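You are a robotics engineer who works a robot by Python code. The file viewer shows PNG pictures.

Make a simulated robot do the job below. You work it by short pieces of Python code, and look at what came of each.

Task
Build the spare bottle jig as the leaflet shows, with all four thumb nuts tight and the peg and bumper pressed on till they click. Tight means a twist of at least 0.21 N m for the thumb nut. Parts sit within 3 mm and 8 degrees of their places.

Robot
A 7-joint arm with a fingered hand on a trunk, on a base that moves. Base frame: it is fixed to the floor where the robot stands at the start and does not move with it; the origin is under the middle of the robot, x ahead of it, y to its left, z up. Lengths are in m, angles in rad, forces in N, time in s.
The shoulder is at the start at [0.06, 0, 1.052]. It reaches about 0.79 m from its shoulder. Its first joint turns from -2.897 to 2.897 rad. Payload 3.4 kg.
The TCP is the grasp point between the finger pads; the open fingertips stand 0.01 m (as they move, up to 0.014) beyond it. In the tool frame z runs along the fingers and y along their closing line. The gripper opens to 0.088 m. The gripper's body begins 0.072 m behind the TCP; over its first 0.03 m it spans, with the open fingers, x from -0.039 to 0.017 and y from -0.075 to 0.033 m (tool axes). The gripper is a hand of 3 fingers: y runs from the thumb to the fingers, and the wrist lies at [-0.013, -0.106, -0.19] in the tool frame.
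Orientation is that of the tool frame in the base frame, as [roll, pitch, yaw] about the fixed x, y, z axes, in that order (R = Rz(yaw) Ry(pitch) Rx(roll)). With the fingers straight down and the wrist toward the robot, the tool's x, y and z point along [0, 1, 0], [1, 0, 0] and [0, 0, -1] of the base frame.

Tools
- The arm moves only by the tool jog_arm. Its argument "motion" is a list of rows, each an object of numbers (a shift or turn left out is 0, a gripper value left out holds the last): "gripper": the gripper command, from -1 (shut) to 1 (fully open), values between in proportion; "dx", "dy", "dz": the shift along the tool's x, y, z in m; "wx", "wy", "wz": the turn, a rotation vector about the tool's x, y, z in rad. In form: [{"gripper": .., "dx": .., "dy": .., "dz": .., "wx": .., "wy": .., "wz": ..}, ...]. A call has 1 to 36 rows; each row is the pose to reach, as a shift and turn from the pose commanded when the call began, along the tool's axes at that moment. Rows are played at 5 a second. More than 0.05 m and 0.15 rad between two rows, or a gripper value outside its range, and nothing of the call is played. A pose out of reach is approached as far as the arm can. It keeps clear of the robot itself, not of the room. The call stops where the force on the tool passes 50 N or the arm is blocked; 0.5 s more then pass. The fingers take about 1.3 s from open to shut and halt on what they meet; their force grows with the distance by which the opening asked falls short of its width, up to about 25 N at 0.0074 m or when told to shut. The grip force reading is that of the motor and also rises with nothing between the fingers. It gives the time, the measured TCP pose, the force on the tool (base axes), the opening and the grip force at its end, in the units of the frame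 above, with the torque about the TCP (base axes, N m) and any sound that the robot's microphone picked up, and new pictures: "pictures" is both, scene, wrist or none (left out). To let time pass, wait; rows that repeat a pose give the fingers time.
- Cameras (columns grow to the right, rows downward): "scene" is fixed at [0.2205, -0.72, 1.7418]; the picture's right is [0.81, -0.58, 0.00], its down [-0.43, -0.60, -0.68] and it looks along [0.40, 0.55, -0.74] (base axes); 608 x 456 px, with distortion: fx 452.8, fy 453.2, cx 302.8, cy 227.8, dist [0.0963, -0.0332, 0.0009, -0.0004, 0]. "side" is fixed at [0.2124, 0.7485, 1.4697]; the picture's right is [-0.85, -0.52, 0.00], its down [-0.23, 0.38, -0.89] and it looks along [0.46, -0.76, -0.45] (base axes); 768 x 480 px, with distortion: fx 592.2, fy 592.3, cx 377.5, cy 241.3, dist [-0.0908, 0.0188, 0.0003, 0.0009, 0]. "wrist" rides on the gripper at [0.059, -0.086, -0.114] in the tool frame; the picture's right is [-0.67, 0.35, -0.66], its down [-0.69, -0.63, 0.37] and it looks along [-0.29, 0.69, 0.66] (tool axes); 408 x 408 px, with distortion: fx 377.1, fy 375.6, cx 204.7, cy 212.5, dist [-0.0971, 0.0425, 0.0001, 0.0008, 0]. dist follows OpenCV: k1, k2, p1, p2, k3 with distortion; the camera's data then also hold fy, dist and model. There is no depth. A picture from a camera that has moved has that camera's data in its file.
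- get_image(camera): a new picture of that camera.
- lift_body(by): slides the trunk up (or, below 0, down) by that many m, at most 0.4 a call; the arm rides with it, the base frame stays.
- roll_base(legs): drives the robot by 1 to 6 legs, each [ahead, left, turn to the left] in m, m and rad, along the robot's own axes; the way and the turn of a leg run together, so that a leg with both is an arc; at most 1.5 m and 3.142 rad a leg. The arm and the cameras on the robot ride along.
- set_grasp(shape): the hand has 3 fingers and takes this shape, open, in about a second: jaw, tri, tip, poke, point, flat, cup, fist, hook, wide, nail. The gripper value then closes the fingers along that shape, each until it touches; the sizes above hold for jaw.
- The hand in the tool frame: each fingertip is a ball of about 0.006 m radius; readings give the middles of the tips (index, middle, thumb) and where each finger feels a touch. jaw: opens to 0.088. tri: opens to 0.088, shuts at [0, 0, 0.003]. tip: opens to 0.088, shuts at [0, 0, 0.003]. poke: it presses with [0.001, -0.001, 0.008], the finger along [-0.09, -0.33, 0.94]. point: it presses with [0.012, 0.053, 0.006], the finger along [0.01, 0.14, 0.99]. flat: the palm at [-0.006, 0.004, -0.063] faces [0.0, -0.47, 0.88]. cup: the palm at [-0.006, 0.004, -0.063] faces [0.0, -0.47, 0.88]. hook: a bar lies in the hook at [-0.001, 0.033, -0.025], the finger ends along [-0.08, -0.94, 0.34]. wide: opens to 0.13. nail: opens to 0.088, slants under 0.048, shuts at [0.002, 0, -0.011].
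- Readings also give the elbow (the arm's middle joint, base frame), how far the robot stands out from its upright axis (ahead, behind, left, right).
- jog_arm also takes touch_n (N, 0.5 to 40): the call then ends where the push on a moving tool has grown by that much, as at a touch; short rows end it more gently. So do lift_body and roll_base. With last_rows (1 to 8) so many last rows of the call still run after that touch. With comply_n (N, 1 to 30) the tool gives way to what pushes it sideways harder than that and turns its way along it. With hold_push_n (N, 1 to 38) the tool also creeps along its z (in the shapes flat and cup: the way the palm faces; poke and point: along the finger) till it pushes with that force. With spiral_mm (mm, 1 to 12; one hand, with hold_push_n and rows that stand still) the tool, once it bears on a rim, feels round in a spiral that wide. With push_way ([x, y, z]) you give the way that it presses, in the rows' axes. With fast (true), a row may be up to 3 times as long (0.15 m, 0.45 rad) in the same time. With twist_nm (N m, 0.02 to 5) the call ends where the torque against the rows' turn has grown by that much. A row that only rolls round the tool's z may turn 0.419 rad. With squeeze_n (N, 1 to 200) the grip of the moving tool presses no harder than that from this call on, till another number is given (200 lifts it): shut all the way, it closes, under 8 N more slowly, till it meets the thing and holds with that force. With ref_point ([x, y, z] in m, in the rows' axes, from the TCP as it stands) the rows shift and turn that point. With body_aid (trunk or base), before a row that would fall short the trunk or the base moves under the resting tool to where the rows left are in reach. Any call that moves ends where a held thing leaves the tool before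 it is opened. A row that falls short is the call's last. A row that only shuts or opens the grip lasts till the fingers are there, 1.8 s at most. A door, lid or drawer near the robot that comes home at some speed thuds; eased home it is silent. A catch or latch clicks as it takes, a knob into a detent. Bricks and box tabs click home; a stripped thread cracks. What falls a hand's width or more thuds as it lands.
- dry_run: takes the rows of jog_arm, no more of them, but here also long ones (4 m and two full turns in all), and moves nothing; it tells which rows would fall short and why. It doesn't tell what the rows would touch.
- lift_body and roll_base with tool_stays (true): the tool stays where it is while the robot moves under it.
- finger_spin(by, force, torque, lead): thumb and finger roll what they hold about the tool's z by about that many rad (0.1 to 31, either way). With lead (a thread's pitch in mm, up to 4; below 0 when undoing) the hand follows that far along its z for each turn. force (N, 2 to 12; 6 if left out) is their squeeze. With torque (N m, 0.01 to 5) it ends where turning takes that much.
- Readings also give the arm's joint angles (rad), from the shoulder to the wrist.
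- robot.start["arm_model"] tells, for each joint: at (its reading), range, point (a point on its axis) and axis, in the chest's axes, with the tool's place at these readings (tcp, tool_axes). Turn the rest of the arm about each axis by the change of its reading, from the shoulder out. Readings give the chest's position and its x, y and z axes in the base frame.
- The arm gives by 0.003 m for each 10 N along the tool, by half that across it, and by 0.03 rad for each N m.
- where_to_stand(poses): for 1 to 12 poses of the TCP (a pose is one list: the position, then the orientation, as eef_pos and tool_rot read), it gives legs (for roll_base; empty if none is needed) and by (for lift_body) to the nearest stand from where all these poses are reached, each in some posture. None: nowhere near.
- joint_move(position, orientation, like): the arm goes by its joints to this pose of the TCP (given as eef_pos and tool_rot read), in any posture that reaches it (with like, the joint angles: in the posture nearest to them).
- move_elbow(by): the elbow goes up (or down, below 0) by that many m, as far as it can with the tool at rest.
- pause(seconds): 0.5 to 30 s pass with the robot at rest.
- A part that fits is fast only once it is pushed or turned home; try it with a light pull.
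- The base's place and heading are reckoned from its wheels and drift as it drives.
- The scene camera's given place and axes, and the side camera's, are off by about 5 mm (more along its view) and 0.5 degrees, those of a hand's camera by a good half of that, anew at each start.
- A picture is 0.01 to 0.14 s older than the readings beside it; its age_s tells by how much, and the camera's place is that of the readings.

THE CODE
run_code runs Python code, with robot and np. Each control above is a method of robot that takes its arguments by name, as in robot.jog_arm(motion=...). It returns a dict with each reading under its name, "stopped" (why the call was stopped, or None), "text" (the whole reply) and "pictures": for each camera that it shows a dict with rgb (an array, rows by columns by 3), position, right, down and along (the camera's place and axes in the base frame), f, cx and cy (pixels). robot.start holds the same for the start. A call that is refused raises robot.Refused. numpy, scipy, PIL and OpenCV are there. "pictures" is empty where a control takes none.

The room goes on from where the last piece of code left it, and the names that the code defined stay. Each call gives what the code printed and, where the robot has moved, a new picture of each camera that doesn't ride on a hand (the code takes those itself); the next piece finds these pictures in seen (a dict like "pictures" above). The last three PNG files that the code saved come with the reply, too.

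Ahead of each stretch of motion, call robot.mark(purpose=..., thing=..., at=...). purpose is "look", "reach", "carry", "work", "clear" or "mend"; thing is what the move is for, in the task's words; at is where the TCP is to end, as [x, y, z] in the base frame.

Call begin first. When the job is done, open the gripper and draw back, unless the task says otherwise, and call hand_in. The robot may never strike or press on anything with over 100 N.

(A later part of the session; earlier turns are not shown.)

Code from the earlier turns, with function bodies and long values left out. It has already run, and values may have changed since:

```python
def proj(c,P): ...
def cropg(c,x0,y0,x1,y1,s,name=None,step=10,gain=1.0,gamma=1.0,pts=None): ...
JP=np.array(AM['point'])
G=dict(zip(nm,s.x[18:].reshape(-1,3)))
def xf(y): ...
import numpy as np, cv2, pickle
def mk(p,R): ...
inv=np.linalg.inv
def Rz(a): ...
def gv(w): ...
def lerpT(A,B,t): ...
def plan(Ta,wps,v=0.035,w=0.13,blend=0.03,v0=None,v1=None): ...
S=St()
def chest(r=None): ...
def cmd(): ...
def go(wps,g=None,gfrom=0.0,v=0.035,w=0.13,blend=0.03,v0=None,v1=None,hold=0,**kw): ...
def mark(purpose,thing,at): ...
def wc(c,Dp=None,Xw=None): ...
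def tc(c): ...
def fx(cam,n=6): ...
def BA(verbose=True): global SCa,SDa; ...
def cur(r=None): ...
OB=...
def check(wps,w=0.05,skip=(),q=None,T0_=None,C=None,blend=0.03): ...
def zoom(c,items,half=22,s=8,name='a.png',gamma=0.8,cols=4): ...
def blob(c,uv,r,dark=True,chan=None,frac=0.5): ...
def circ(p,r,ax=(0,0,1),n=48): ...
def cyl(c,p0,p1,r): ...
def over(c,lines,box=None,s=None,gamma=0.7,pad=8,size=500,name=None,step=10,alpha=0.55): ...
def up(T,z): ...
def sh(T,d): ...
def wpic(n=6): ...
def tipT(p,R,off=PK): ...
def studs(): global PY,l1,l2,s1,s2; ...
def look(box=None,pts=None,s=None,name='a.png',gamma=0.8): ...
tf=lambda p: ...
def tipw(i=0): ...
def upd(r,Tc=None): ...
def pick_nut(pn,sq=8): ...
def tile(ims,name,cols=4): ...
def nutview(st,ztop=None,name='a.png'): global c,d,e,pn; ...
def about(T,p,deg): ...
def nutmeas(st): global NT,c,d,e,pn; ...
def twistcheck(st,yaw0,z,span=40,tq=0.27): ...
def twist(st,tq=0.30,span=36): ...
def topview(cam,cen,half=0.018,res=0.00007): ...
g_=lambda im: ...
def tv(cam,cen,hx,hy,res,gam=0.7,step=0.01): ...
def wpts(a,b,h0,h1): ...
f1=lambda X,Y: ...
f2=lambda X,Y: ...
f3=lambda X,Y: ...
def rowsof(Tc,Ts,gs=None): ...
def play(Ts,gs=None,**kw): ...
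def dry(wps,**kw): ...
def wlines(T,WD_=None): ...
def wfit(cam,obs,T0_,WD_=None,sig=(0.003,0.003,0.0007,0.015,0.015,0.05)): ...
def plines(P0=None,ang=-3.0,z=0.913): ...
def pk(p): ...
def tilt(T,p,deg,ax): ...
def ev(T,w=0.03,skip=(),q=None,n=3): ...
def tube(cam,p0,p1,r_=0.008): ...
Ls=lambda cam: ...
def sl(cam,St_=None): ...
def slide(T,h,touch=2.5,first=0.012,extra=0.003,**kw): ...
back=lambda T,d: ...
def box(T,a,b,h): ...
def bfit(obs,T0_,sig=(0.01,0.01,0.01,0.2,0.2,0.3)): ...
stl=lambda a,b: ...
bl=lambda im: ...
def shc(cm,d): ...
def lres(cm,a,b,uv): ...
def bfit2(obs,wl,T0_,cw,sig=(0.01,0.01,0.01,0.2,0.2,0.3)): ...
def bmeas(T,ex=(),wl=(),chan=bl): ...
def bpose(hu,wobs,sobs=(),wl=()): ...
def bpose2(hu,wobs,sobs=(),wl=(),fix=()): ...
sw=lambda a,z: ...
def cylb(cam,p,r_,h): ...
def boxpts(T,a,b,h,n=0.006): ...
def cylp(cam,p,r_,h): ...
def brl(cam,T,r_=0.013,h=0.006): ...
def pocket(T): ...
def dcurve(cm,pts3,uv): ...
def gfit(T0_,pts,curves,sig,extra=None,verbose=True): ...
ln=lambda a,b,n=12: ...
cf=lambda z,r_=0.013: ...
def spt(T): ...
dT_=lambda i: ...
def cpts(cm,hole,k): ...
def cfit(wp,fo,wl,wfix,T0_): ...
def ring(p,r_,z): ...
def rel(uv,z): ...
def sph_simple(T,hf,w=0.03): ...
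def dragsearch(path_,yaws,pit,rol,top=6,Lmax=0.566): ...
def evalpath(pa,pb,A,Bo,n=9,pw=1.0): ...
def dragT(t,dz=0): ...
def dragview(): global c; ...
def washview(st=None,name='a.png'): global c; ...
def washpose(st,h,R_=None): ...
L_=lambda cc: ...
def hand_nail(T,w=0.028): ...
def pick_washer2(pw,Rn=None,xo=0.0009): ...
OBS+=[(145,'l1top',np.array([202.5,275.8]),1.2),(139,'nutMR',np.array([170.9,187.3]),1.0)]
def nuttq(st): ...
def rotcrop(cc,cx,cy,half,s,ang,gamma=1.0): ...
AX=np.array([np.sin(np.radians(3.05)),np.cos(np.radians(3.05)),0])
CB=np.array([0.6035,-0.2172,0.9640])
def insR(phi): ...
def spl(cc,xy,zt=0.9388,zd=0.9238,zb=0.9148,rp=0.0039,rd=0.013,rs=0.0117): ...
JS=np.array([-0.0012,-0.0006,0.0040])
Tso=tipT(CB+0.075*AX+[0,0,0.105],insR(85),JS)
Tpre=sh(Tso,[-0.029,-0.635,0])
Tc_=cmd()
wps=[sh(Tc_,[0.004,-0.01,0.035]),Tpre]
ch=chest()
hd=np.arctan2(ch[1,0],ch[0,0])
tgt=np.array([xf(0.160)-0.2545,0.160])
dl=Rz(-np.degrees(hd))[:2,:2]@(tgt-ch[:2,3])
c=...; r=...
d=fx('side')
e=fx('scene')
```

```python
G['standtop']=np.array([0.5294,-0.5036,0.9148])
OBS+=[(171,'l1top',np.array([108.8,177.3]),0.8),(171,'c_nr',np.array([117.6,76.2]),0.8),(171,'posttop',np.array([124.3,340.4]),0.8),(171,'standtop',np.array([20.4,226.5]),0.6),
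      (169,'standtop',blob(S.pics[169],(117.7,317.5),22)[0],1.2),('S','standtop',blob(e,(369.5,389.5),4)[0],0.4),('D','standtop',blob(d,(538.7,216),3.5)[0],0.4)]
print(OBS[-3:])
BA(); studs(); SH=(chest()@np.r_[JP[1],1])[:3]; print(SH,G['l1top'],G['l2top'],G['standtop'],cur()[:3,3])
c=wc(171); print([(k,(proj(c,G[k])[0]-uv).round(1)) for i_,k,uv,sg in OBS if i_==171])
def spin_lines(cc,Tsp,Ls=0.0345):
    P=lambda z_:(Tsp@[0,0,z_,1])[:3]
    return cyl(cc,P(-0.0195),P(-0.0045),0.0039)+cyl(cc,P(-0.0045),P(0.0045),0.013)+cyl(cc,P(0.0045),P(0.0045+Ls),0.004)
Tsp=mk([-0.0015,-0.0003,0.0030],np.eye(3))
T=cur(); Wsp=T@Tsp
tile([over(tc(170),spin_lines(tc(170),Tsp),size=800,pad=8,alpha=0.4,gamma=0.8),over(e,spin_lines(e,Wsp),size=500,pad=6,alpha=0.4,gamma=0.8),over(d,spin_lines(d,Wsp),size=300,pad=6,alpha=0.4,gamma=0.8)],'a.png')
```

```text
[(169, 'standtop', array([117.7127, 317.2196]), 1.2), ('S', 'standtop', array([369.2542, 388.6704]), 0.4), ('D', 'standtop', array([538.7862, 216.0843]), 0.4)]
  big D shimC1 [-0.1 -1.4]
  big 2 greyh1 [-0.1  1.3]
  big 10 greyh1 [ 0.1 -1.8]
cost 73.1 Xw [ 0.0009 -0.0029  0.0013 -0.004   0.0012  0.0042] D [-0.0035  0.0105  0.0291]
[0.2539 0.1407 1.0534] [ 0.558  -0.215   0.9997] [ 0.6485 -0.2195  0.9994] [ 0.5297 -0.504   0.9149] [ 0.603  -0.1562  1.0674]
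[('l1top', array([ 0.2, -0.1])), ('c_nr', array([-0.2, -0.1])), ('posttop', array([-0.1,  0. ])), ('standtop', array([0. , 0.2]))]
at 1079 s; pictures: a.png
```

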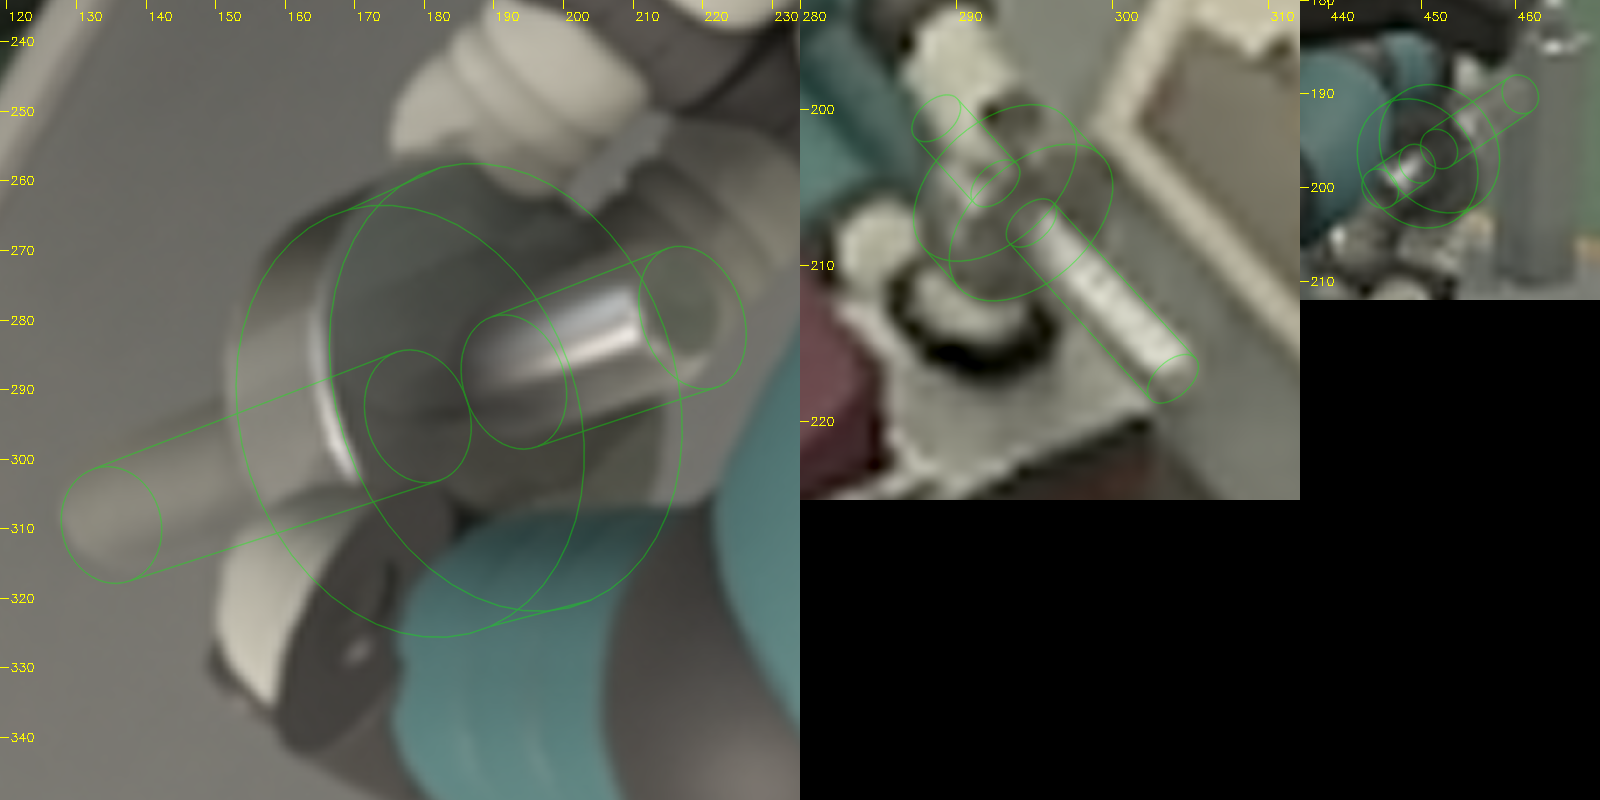

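```python
XH=np.cross(AX,[0,0,1.]); print(AX,XH)
def face_lines(CBv,zb=-0.020,zt=0.0185,hw=0.06,n=0.00535,th=0.012):
    P=lambda a,z_,b=th:CBv+a*XH+b*AX+[0,0,z_]
    return [np.array([P(-hw,zb),P(hw,zb),P(hw,zt),P(-hw,zt),P(-hw,zb)]),np.array([P(-hw,0),P(hw,0)]),np.array([P(-n,-n),P(n,-n),P(n,n),P(-n,n),P(-n,-n)]),np.array([P(-hw,zt),P(-hw,zt,-th),P(hw,zt,-th)])]
CB=np.array([0.6033,-0.2173,0.9640])
tile([over(c,face_lines(CB),box=[90,85,250,245],size=900,alpha=0.35,gamma=0.5),over(d,face_lines(CB),size=680,pad=5,alpha=0.35,gamma=0.5)],'a.png')
```

```text
[0.0532 0.9986 0.    ] [ 0.9986 -0.0532  0.    ]
at 1079 s; pictures: a.png
```

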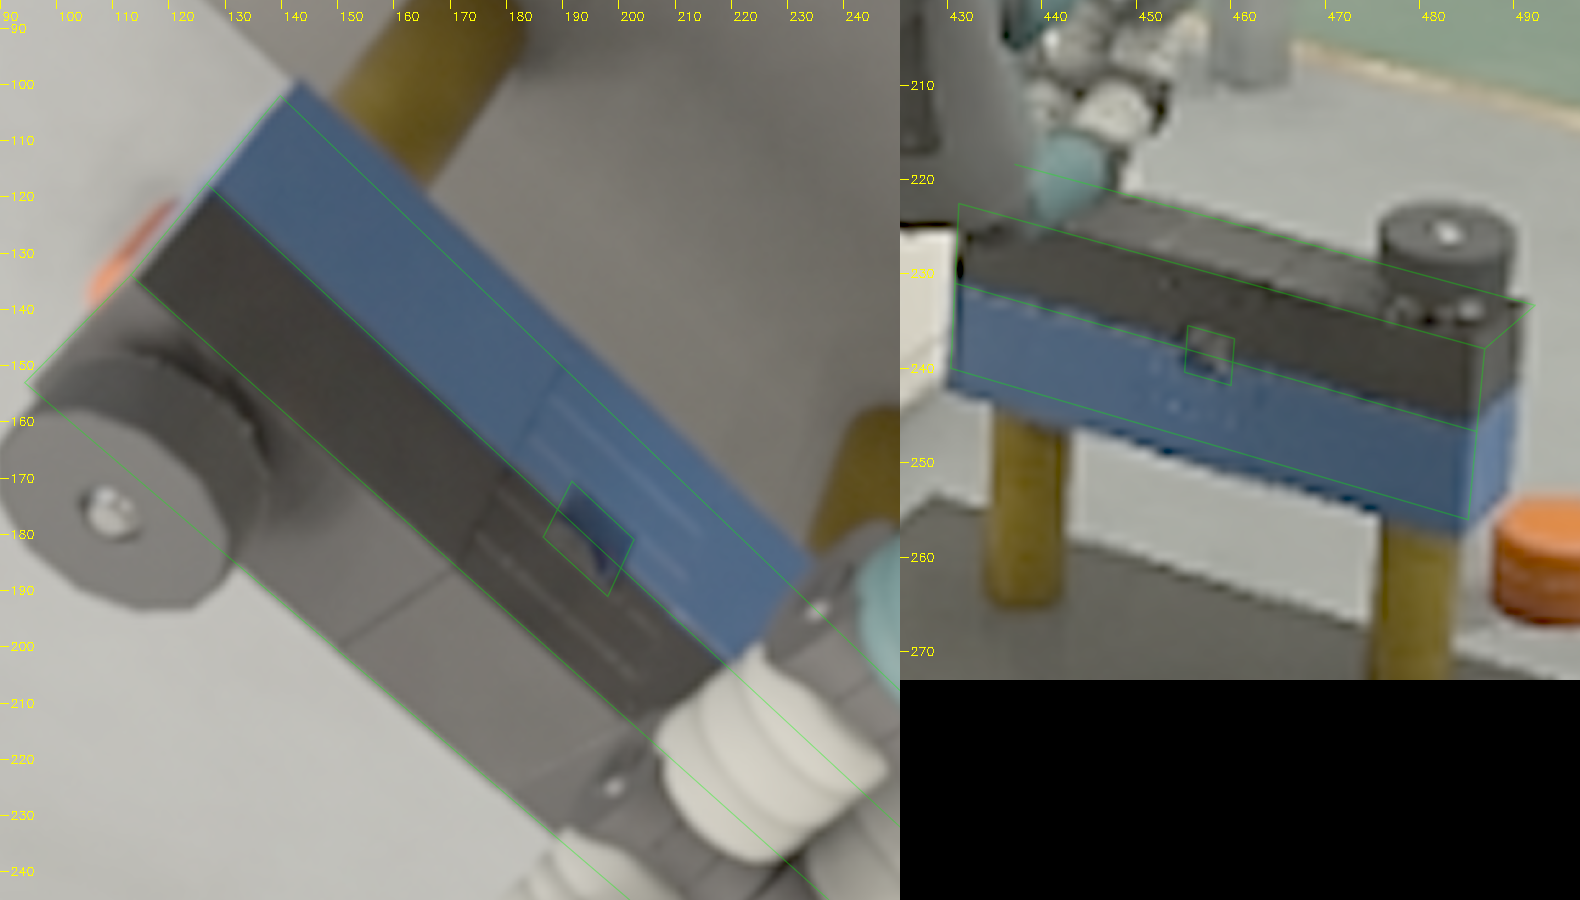

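```python
CB=np.array([0.6034,-0.2173,0.9646]); JS=np.array([-0.0010,0.0,0.0036])
Ri=insR(85); Tpi=tipT(CB+0.057*AX,Ri,JS)
check([Tpi],0.026,skip=('housing',)); 
r=go([up(Tpi,0.03),Tpi],v=0.018,v0=0.006,v1=0.003)
c=wc(wpic()); e=fx('scene'); d=fx('side'); Tsp=mk(JS,np.eye(3)); Wsp=cur()@Tsp
tile([over(c,spin_lines(c,Wsp)+face_lines(CB,-0.024,0.018)[1:3],box=[100,250,230,350],size=1000,alpha=0.35,gamma=0.6),over(e,spin_lines(e,Wsp),size=500,pad=6,alpha=0.35,gamma=0.8)],'a.png')
cropg(c,105,270,175,340,14,'b.png',step=10,gamma=0.55);
```

```text
rows 6 ikerr 0.0000 q [ 0.08  0.45 -0.19  1.94 -1.2   0.87 -0.88] [(0.013, 'cradle', 'knuckle', 5), (0.041, 'table', 'finger', 5), (0.053, 's2', 'palm', 5), (0.063, 's1', 'palm', 5)]
t1080.9 p [ 0.6068 -0.158   0.9641] yaw-3.8 z [-0.048 -0.999  0.002] F [0.1, 0.2, 0.4] M [0.0, -0.02, 0.01] w 0.0222 gf 13.1 q [0.08, 0.46, -0.2, 1.94, -1.2, 0.86, -0.88] stop: - {'touch': [[0.0026, 0.0125, 0.0027], [-0.007, 0.013, 0.0021], [-0.0003, -0.0116, 0.0026]]}
   meas-cmd mm [ 1.2 -1.3 -0.4] deg 0.31 spread 1.0
pic 172
at 1081 s; pictures: scene, side, a.png, b.png
```

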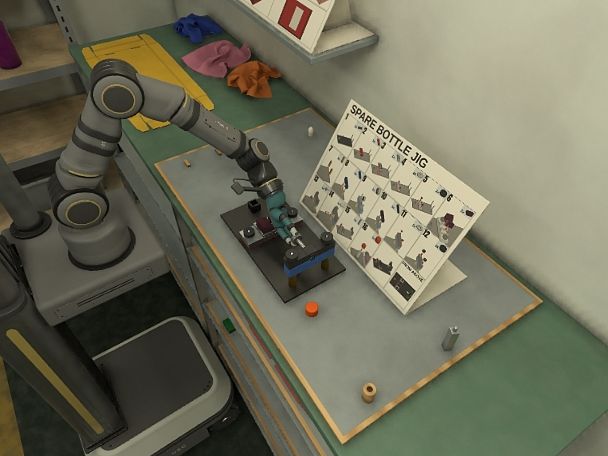

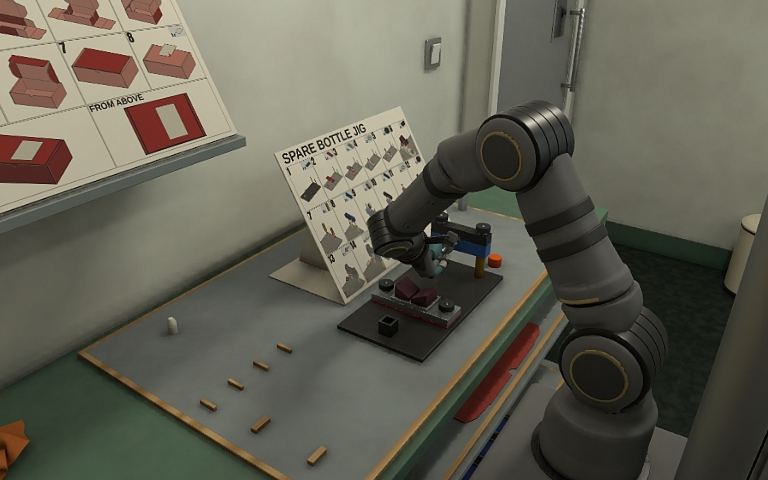

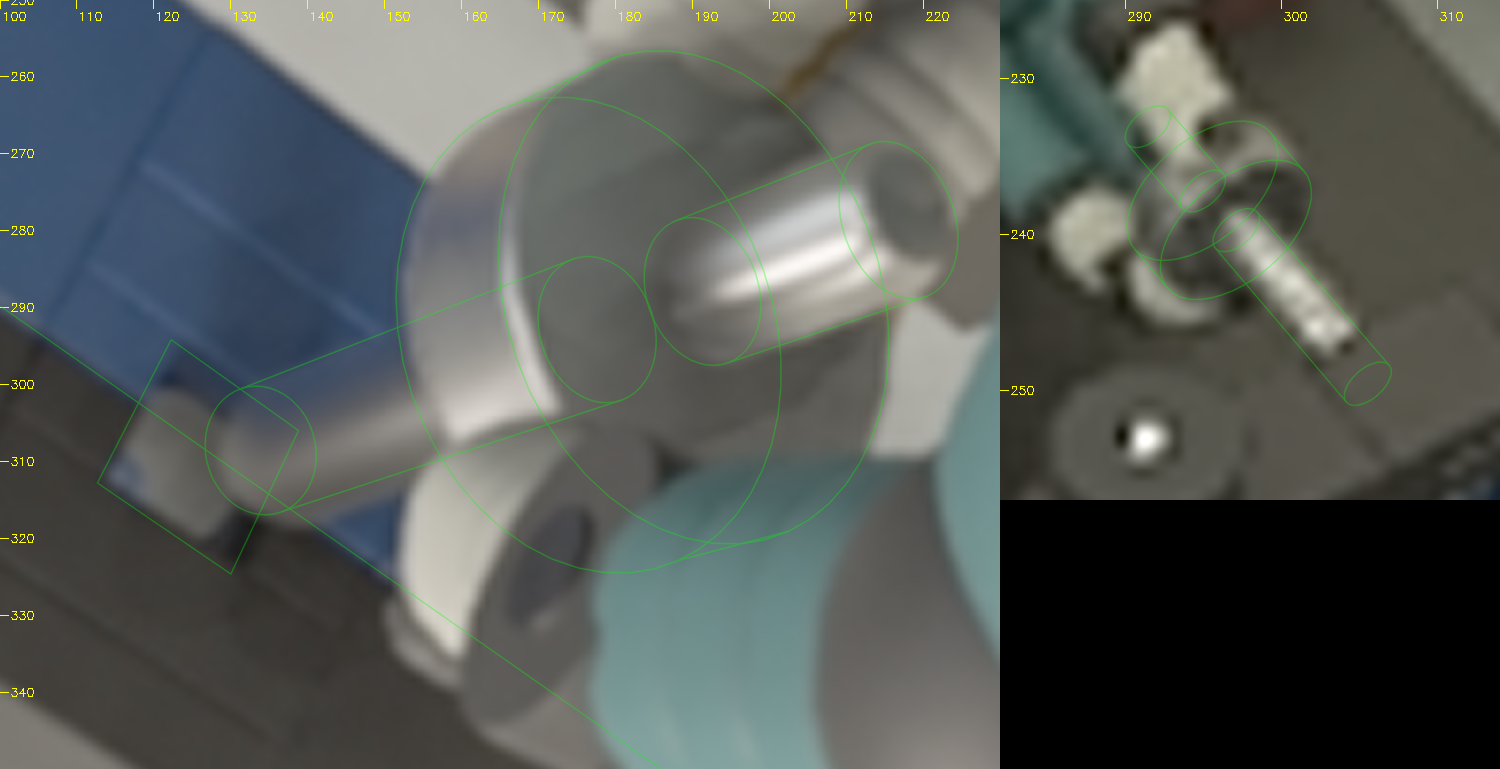

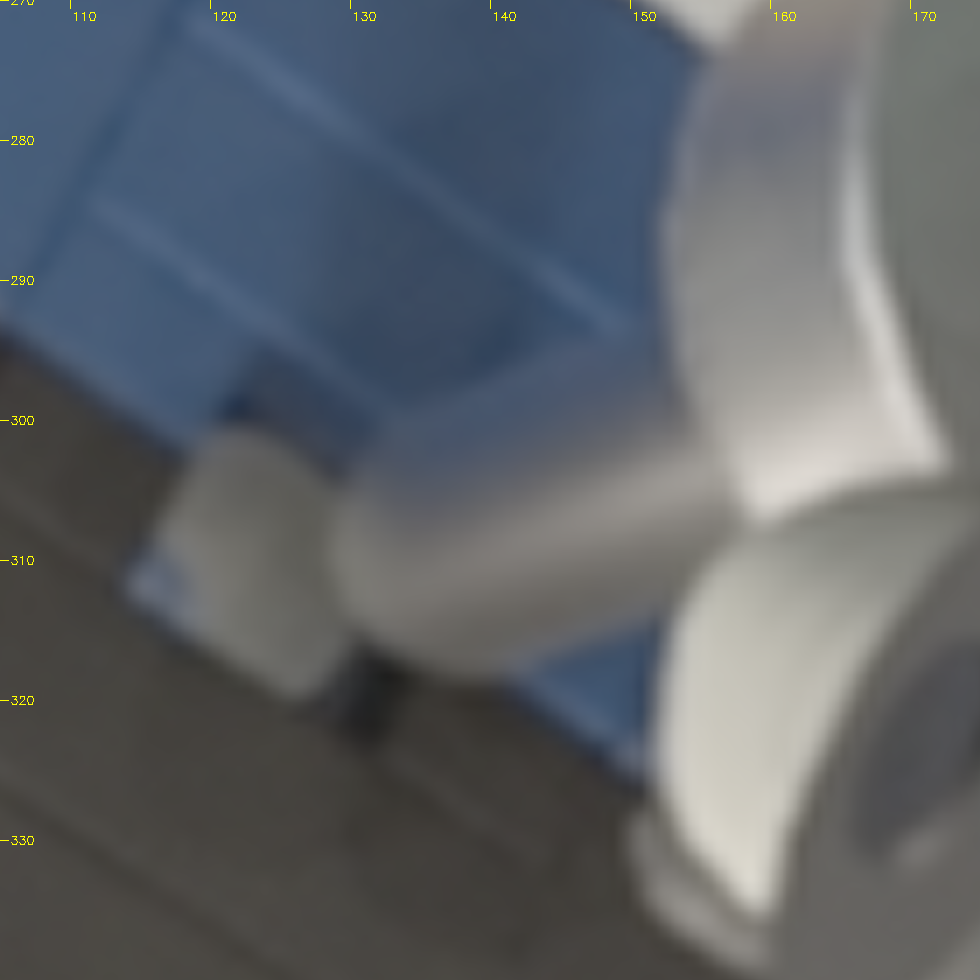

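```python
Tq=sh(cmd(),[-0.0016,0,-0.0001])
ds=[0.001,0.0028,0.0045,0.006,0.0075,0.009,0.0105,0.012,0.0135,0.015,0.017,0.019,0.021,0.023]
r=play([sh(Tq,-AX*d_) for d_ in ds],touch_n=3.5)
def spview():
    global c,e
    c=wc(wpic()); e=fx('scene'); Wsp=cur()@Tsp; p_=Wsp[:3,3]-CB; tp=(Wsp@[0,0,0.039,1])[:3]-CB
    print('disc: x %.4f ax %.4f z %.4f'%(p_@XH,p_@AX,p_[2]),'tip: x %.4f ax %.4f z %.4f'%(tp@XH,tp@AX,tp[2]),S.r.get('touch'))
    tile([over(c,spin_lines(c,Wsp)[:8]+face_lines(CB,-0.024,0.018)[1:3],box=[100,250,230,350],size=1000,alpha=0.3,gamma=0.6),over(e,spin_lines(e,Wsp),size=500,pad=6,alpha=0.3,gamma=0.8)],'a.png')
spview()
```

```text
t1084.1 p [ 0.6036 -0.1805  0.964 ] yaw-3.3 z [-0.048 -0.999  0.001] F [0.0, 0.3, -1.4] M [-0.01, -0.03, 0.01] w 0.0215 gf 12.6 q [0.12, 0.47, -0.22, 1.92, -1.21, 0.82, -0.91] stop: - {'touch': [[0.0033, 0.013, 0.0032], [-0.007, 0.0128, 0.0025], [0.0001, -0.0122, 0.0023]]}
   meas-cmd mm [ 0.7 -0.8 -0.4] deg 0.29 spread 1.4
pic 173
disc: x -0.0008 ax 0.0331 z -0.0005 tip: x -0.0006 ax -0.0059 z -0.0004 [[0.0033, 0.013, 0.0032], [-0.007, 0.0128, 0.0025], [0.0001, -0.0122, 0.0023]]
at 1084 s; pictures: scene, side, a.png
```

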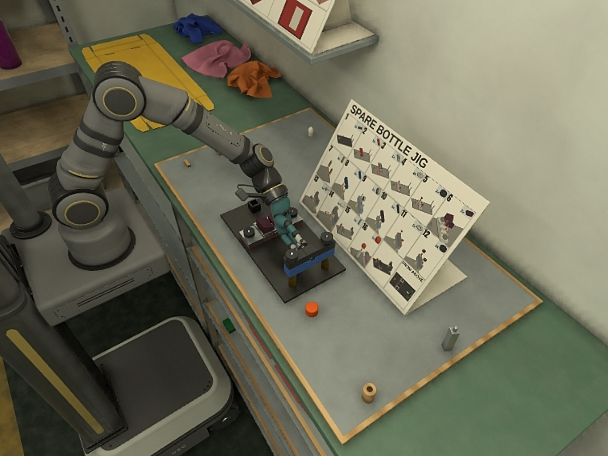

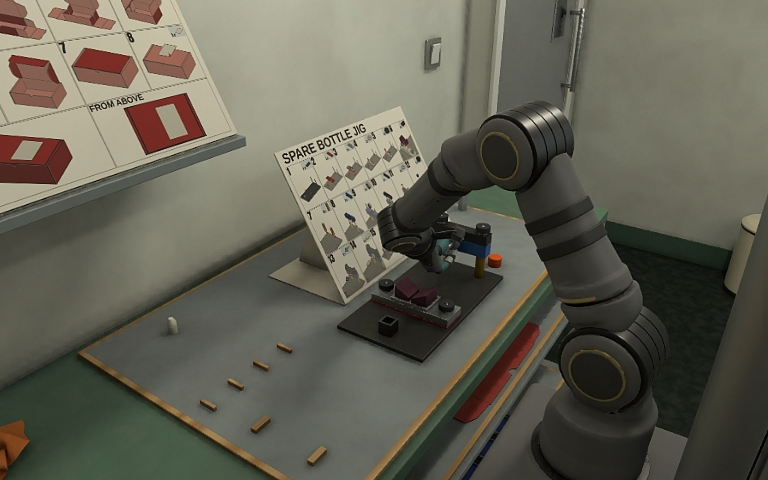

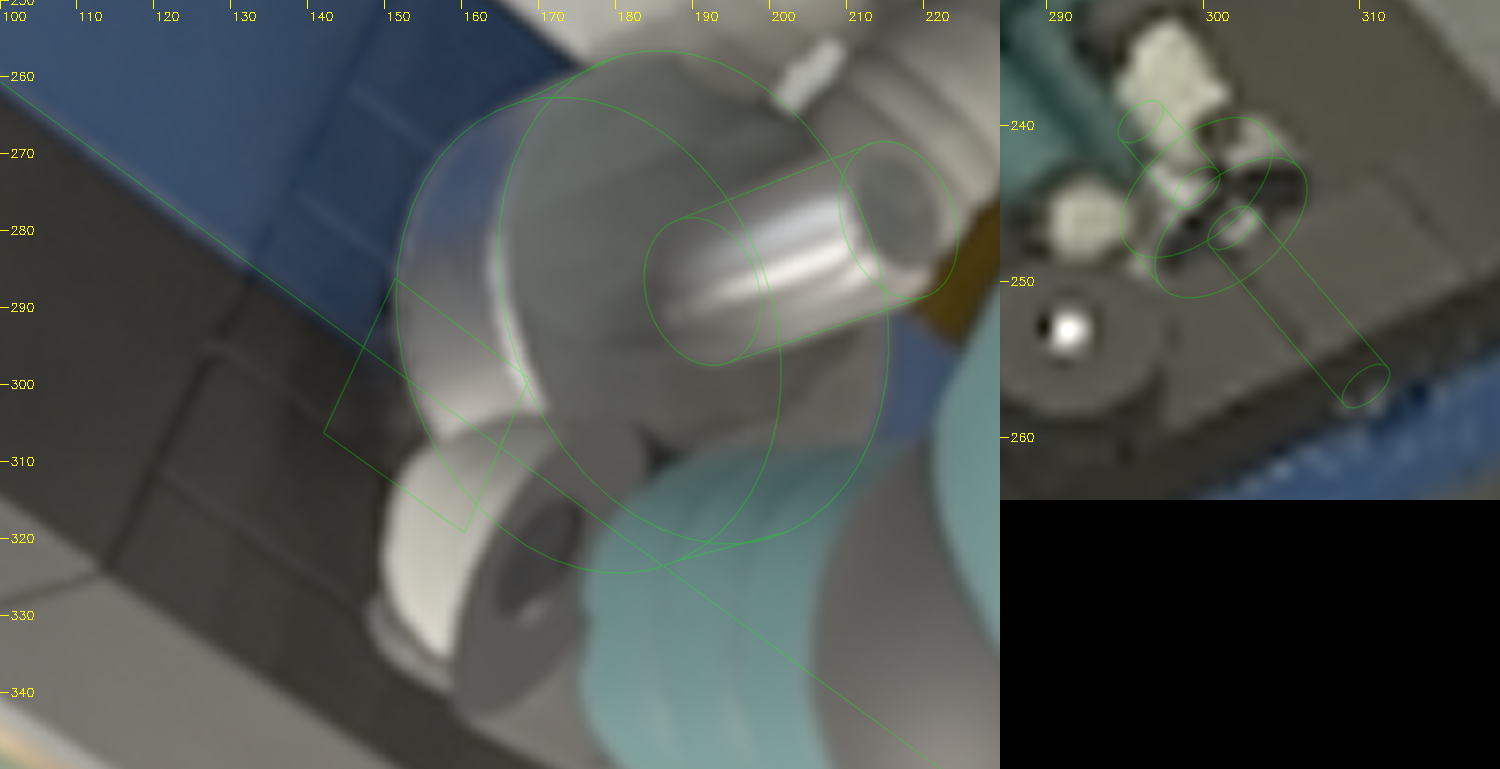

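```python
Tq=cmd(); mark('work','spindle',sh(Tq,-AX*0.0165))
ds=[0.002,0.005,0.008,0.011,0.0132,0.0148,0.016,0.0172,0.0184,0.0196]
r=play([sh(Tq,-AX*d_) for d_ in ds],touch_n=5); spview()
d=fx('side')
```

```text
t1087.1 p [ 0.5972 -0.1967  0.9615] yaw-1.1 z [-0.055 -0.998 -0.003] F [-4.4, 1.8, -3.8] M [0.02, 0.03, 0.01] w 0.0089 gf 13.0 q [0.15, 0.48, -0.24, 1.91, -1.22, 0.78, -0.92] stop: stopped in row 10: the force on the tool changed by as much as was asked; the commanded po {'touch': [None, [-0.0097, 0.0099, 0.0025], None]}
   meas-cmd mm [-1.5  0.8 -1.4] deg 0.10 spread 0.8
pic 174
disc: x -0.0063 ax 0.0166 z -0.0030 tip: x -0.0064 ax -0.0224 z -0.0032 [None, [-0.0097, 0.0099, 0.0025], None]
at 1087 s; pictures: scene, side, a.png
```

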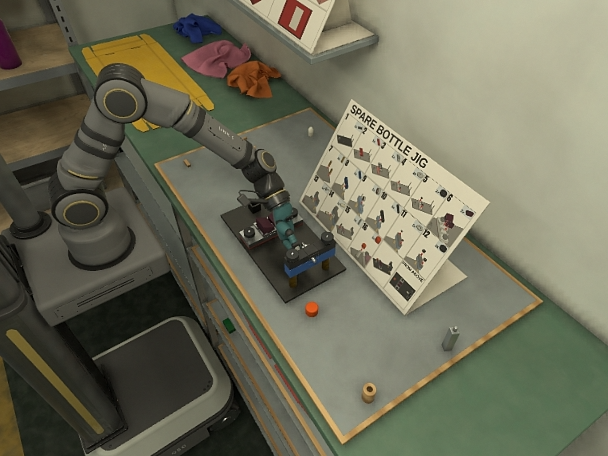

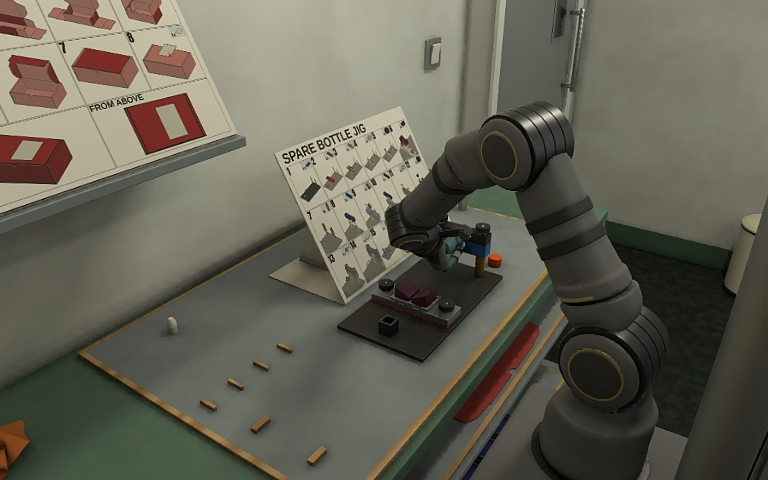

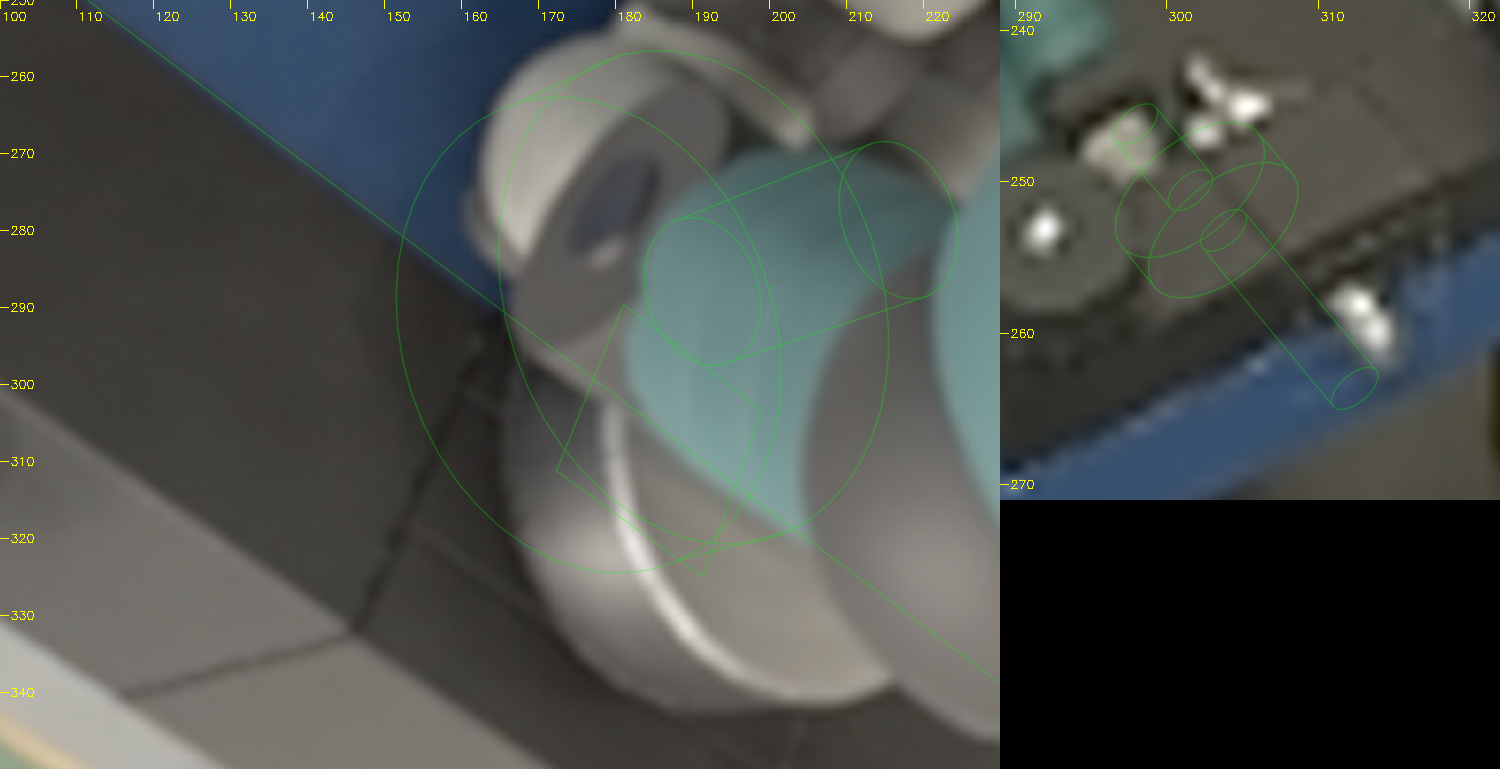

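```python
print(S.r['fingertips'],S.r['touch'],(inv(cur())@np.r_[CB+0.0165*AX,1])[:3])
Wd=mk(CB+0.0165*AX,insR(85))
tile([over(c,spin_lines(c,Wd)[:8]+[circ(tipw(i),0.006,tipw(i)-c['position']) for i in range(3)],box=[140,220,270,350],size=800,alpha=0.3,gamma=0.6),over(e,spin_lines(e,Wd),size=400,pad=10,alpha=0.3,gamma=0.8),over(d,spin_lines(d,Wd)[:8],size=400,pad=14,alpha=0.3,gamma=0.7)],'a.png')
```

```text
[[0.0055, 0.0047, 0.002], [-0.0098, 0.0112, 0.003], [0.007, 0.0008, -0.0022]] [None, [-0.0097, 0.0099, 0.0025], None] [-0.0075 -0.0025  0.0037]
at 1087 s; pictures: a.png
```

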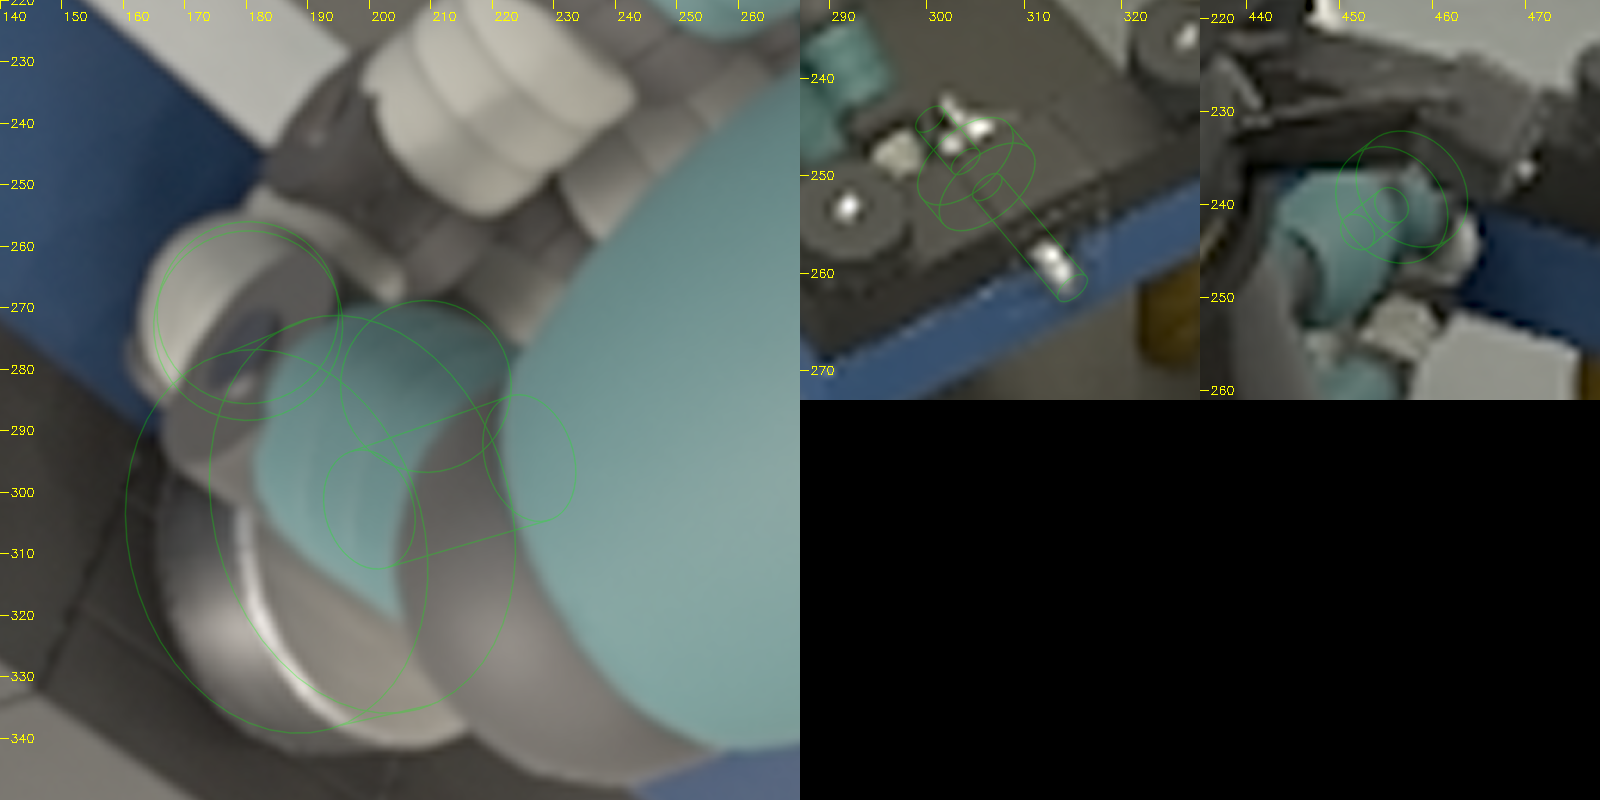

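```python
Tc_=cmd(); Ta=sh(Tc_,-XH*0.010+[0,0,-0.007]+AX*0.001); Tb=sh(Ta,AX*0.026+[0,0,0.004]); Tcl=sh(Ta,AX*0.045+XH*0.008+[0,0,0.045])
check([Ta,Tb,Tcl],0.02,skip=('housing',),blend=0.01)
mark('clear','spindle',Tcl)
Ts=[lerpT(Tc_,Ta,0.35),lerpT(Tc_,Ta,0.75),Ta]+plan(Ta,[Tb,Tcl],0.012,0.1,0.01,0.004,0.008)
r=play(Ts,[None]*6+[gv(0.035)]*(len(Ts)-6),squeeze_n=8)
c=wc(wpic()); e=fx('scene'); d=fx('side')
tile([over(c,spin_lines(c,Wd)[:8]+face_lines(CB,-0.024,0.018)[1:2],box=[100,170,230,300],size=800,alpha=0.3,gamma=0.6),over(e,spin_lines(e,Wd),size=400,pad=10,alpha=0.3,gamma=0.8),over(d,spin_lines(d,Wd)[:8],size=400,pad=14,alpha=0.3,gamma=0.7)],'a.png'); print(proj(c,Wd[:3,3]))
```

```text
rows 5 ikerr 0.0000 q [ 0.08  0.34 -0.19  1.96 -1.14  0.92 -0.98] [(0.02, 'cradle', 'palm', 1), (0.035, 'table', 'finger', 0), (0.036, 'nutL1', 'thumb', 0), (0.045, 'l1', 'thumb', 0)]
t1088.8 p [ 0.5895 -0.1915  0.9549] yaw-1.7 z [-0.054 -0.999 -0.002] F [-0.9, -0.2, -0.5] M [-0.02, -0.01, -0.01] w 0.0033 gf 8.6 q [0.14, 0.47, -0.25, 1.96, -1.25, 0.78, -0.87] stop: stopped in row 6: the held thing left the tool; the commanded pose is now the measured one {'touch': [None, [-0.0086, 0.0034, -0.0001], None]}
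   meas-cmd mm [ 0.2 -0.  -1.1] deg 0.16 spread 0.9
pic 175
[[194.321  330.8845]]
at 1089 s; pictures: scene, side, a.png
```

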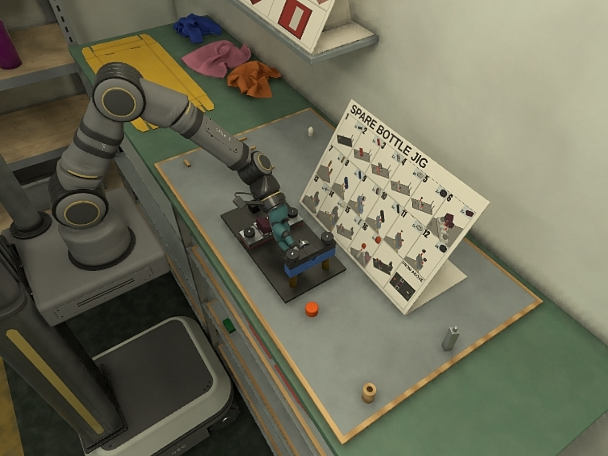

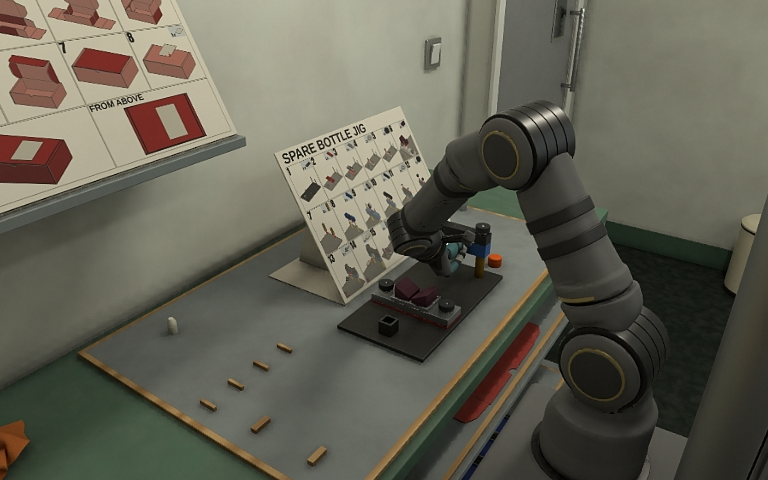

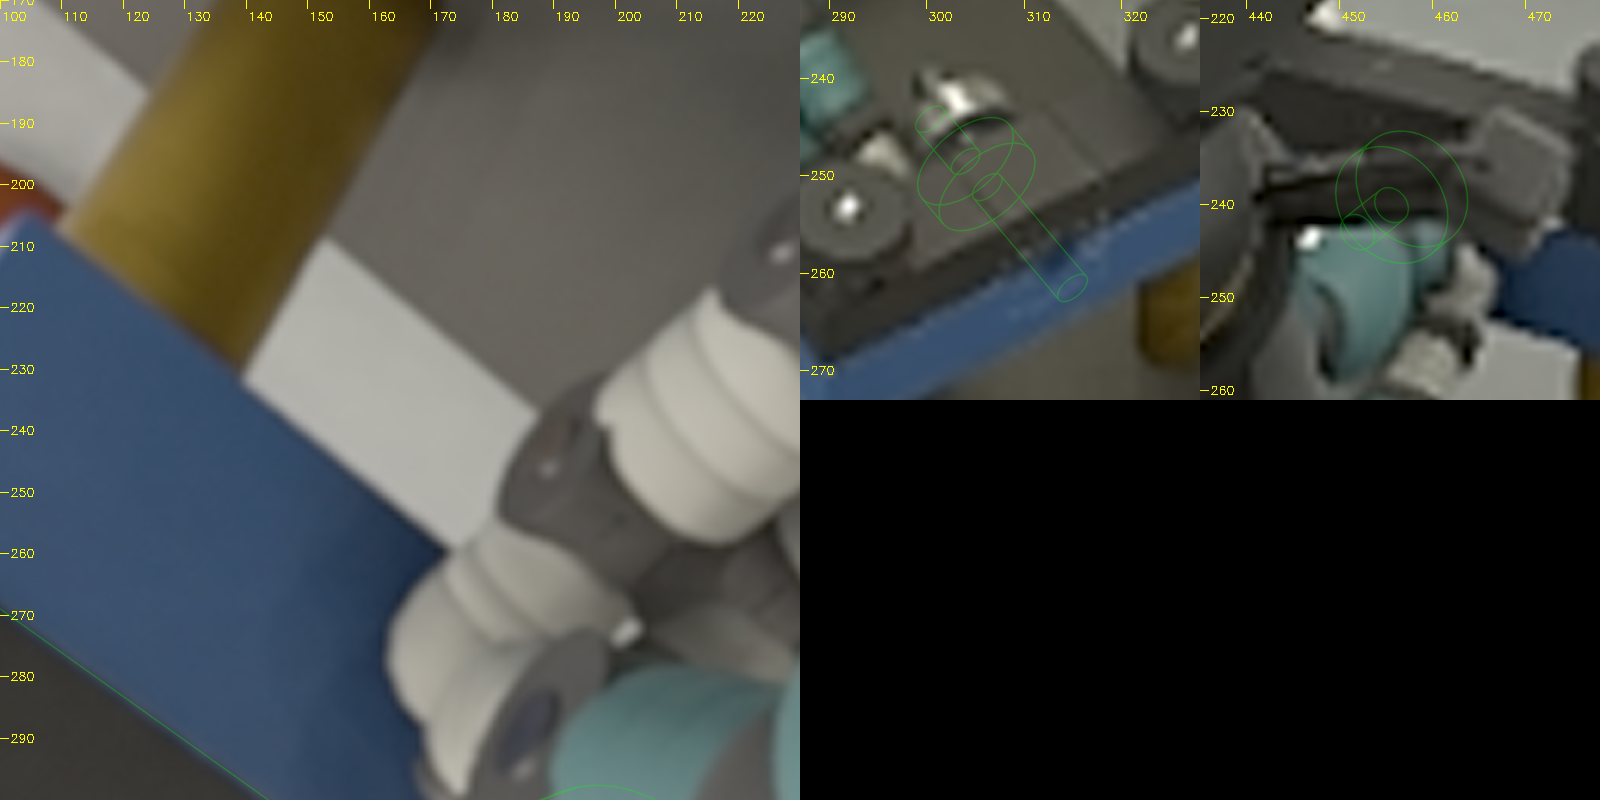

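```python
print(S.r['fingertips'],S.r['touch'],(inv(cur())@np.r_[CB+0.0165*AX,1])[:3])
Wd2=mk(CB+0.0245*AX,insR(85))
tile([over(c,spin_lines(c,Wd)[:8]+face_lines(CB,-0.024,0.018)[1:3]+[circ(tipw(i),0.006,tipw(i)-c['position']) for i in range(3)],box=[130,240,280,390],size=800,alpha=0.3,gamma=0.6),over(e,spin_lines(e,Wd2),size=700,pad=10,alpha=0.3,gamma=0.8)],'a.png')
```

```text
[[0.0052, 0.0012, 0.002], [-0.0086, 0.0058, 0.0021], [0.0011, -0.0008, 0.0]] [None, [-0.0086, 0.0034, -0.0001], None] [-0.016  -0.0084  0.0085]
at 1089 s; pictures: a.png
```

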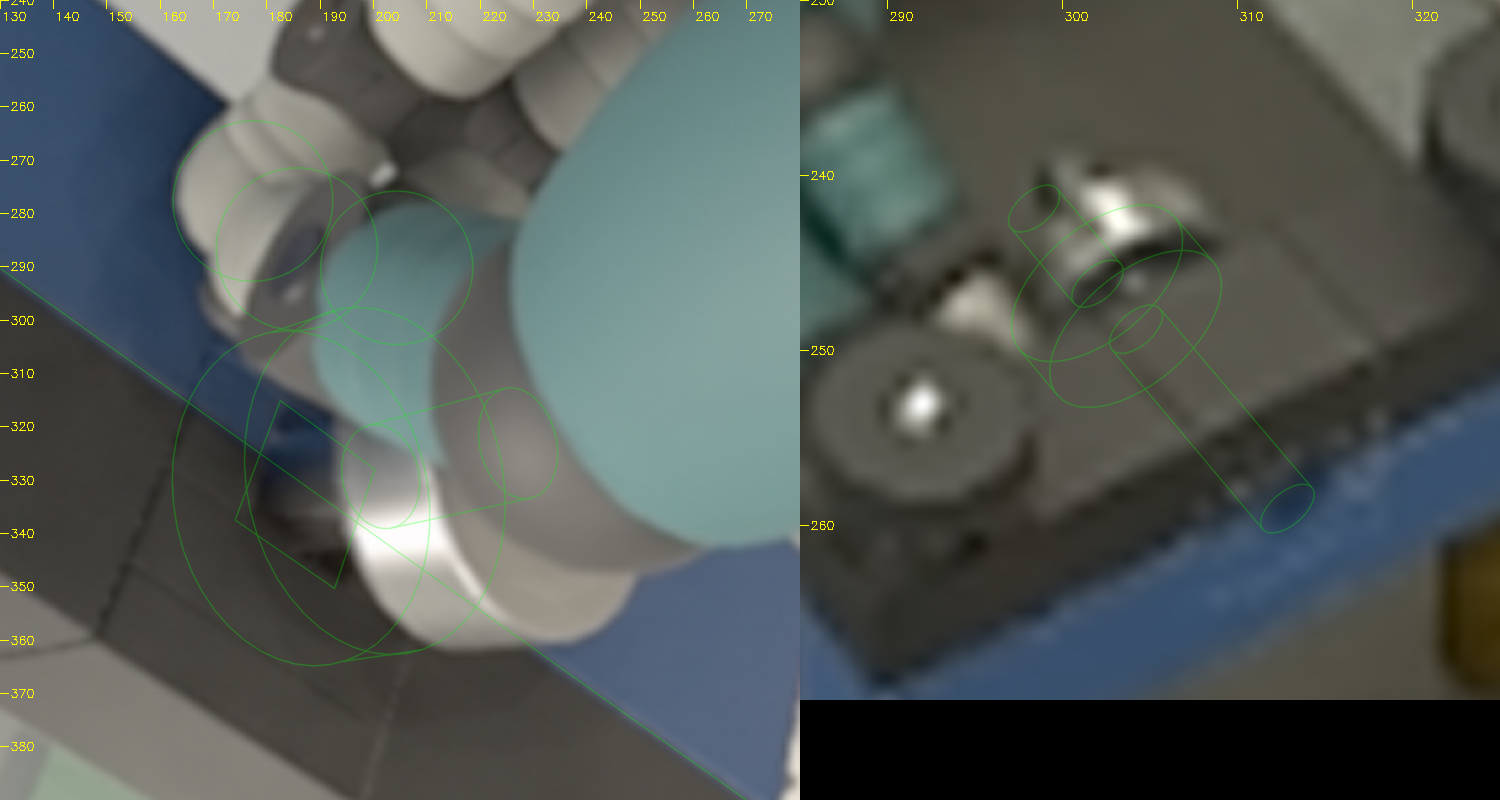

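```python
Tc_=cmd(); Ta=sh(Tc_,-XH*0.016+[0,0,-0.001]-AX*0.0005)
mark('mend','spindle',tipT(CB+0.036*AX,insR(85),np.array([0,0,0.008])))
r=play([lerpT(Tc_,Ta,t) for t in (0.15,0.4,0.68,0.9,1)])
c=wc(wpic()); e=fx('scene'); print(S.r['fingertips'],S.r.get('touch'))
Wd2=mk(CB+0.0355*AX,insR(85))
tile([over(c,spin_lines(c,Wd2)[:8]+face_lines(CB,-0.024,0.018)[1:3]+[circ(tipw(i),0.006,tipw(i)-c['position']) for i in range(3)],box=[140,250,295,405],size=800,alpha=0.3,gamma=0.6),over(e,spin_lines(e,Wd2),size=700,pad=10,alpha=0.3,gamma=0.8)],'a.png')
```

```text
t1090.3 p [ 0.5727 -0.1917  0.9533] yaw-1.3 z [-0.054 -0.999 -0.003] F [0.0, -0.4, 0.2] M [-0.02, 0.04, 0.01] w 0.0001 gf 8.1 q [0.13, 0.43, -0.27, 2.03, -1.3, 0.75, -0.83] stop: - {}
   meas-cmd mm [-0.7 -0.6 -1.7] deg 0.13 spread 0.5
pic 176
[[0.0053, -0.0004, 0.0029], [-0.0095, 0.0018, 0.0033], [-0.0015, -0.0021, 0.0011]] None
at 1090 s; pictures: scene, side, a.png
```

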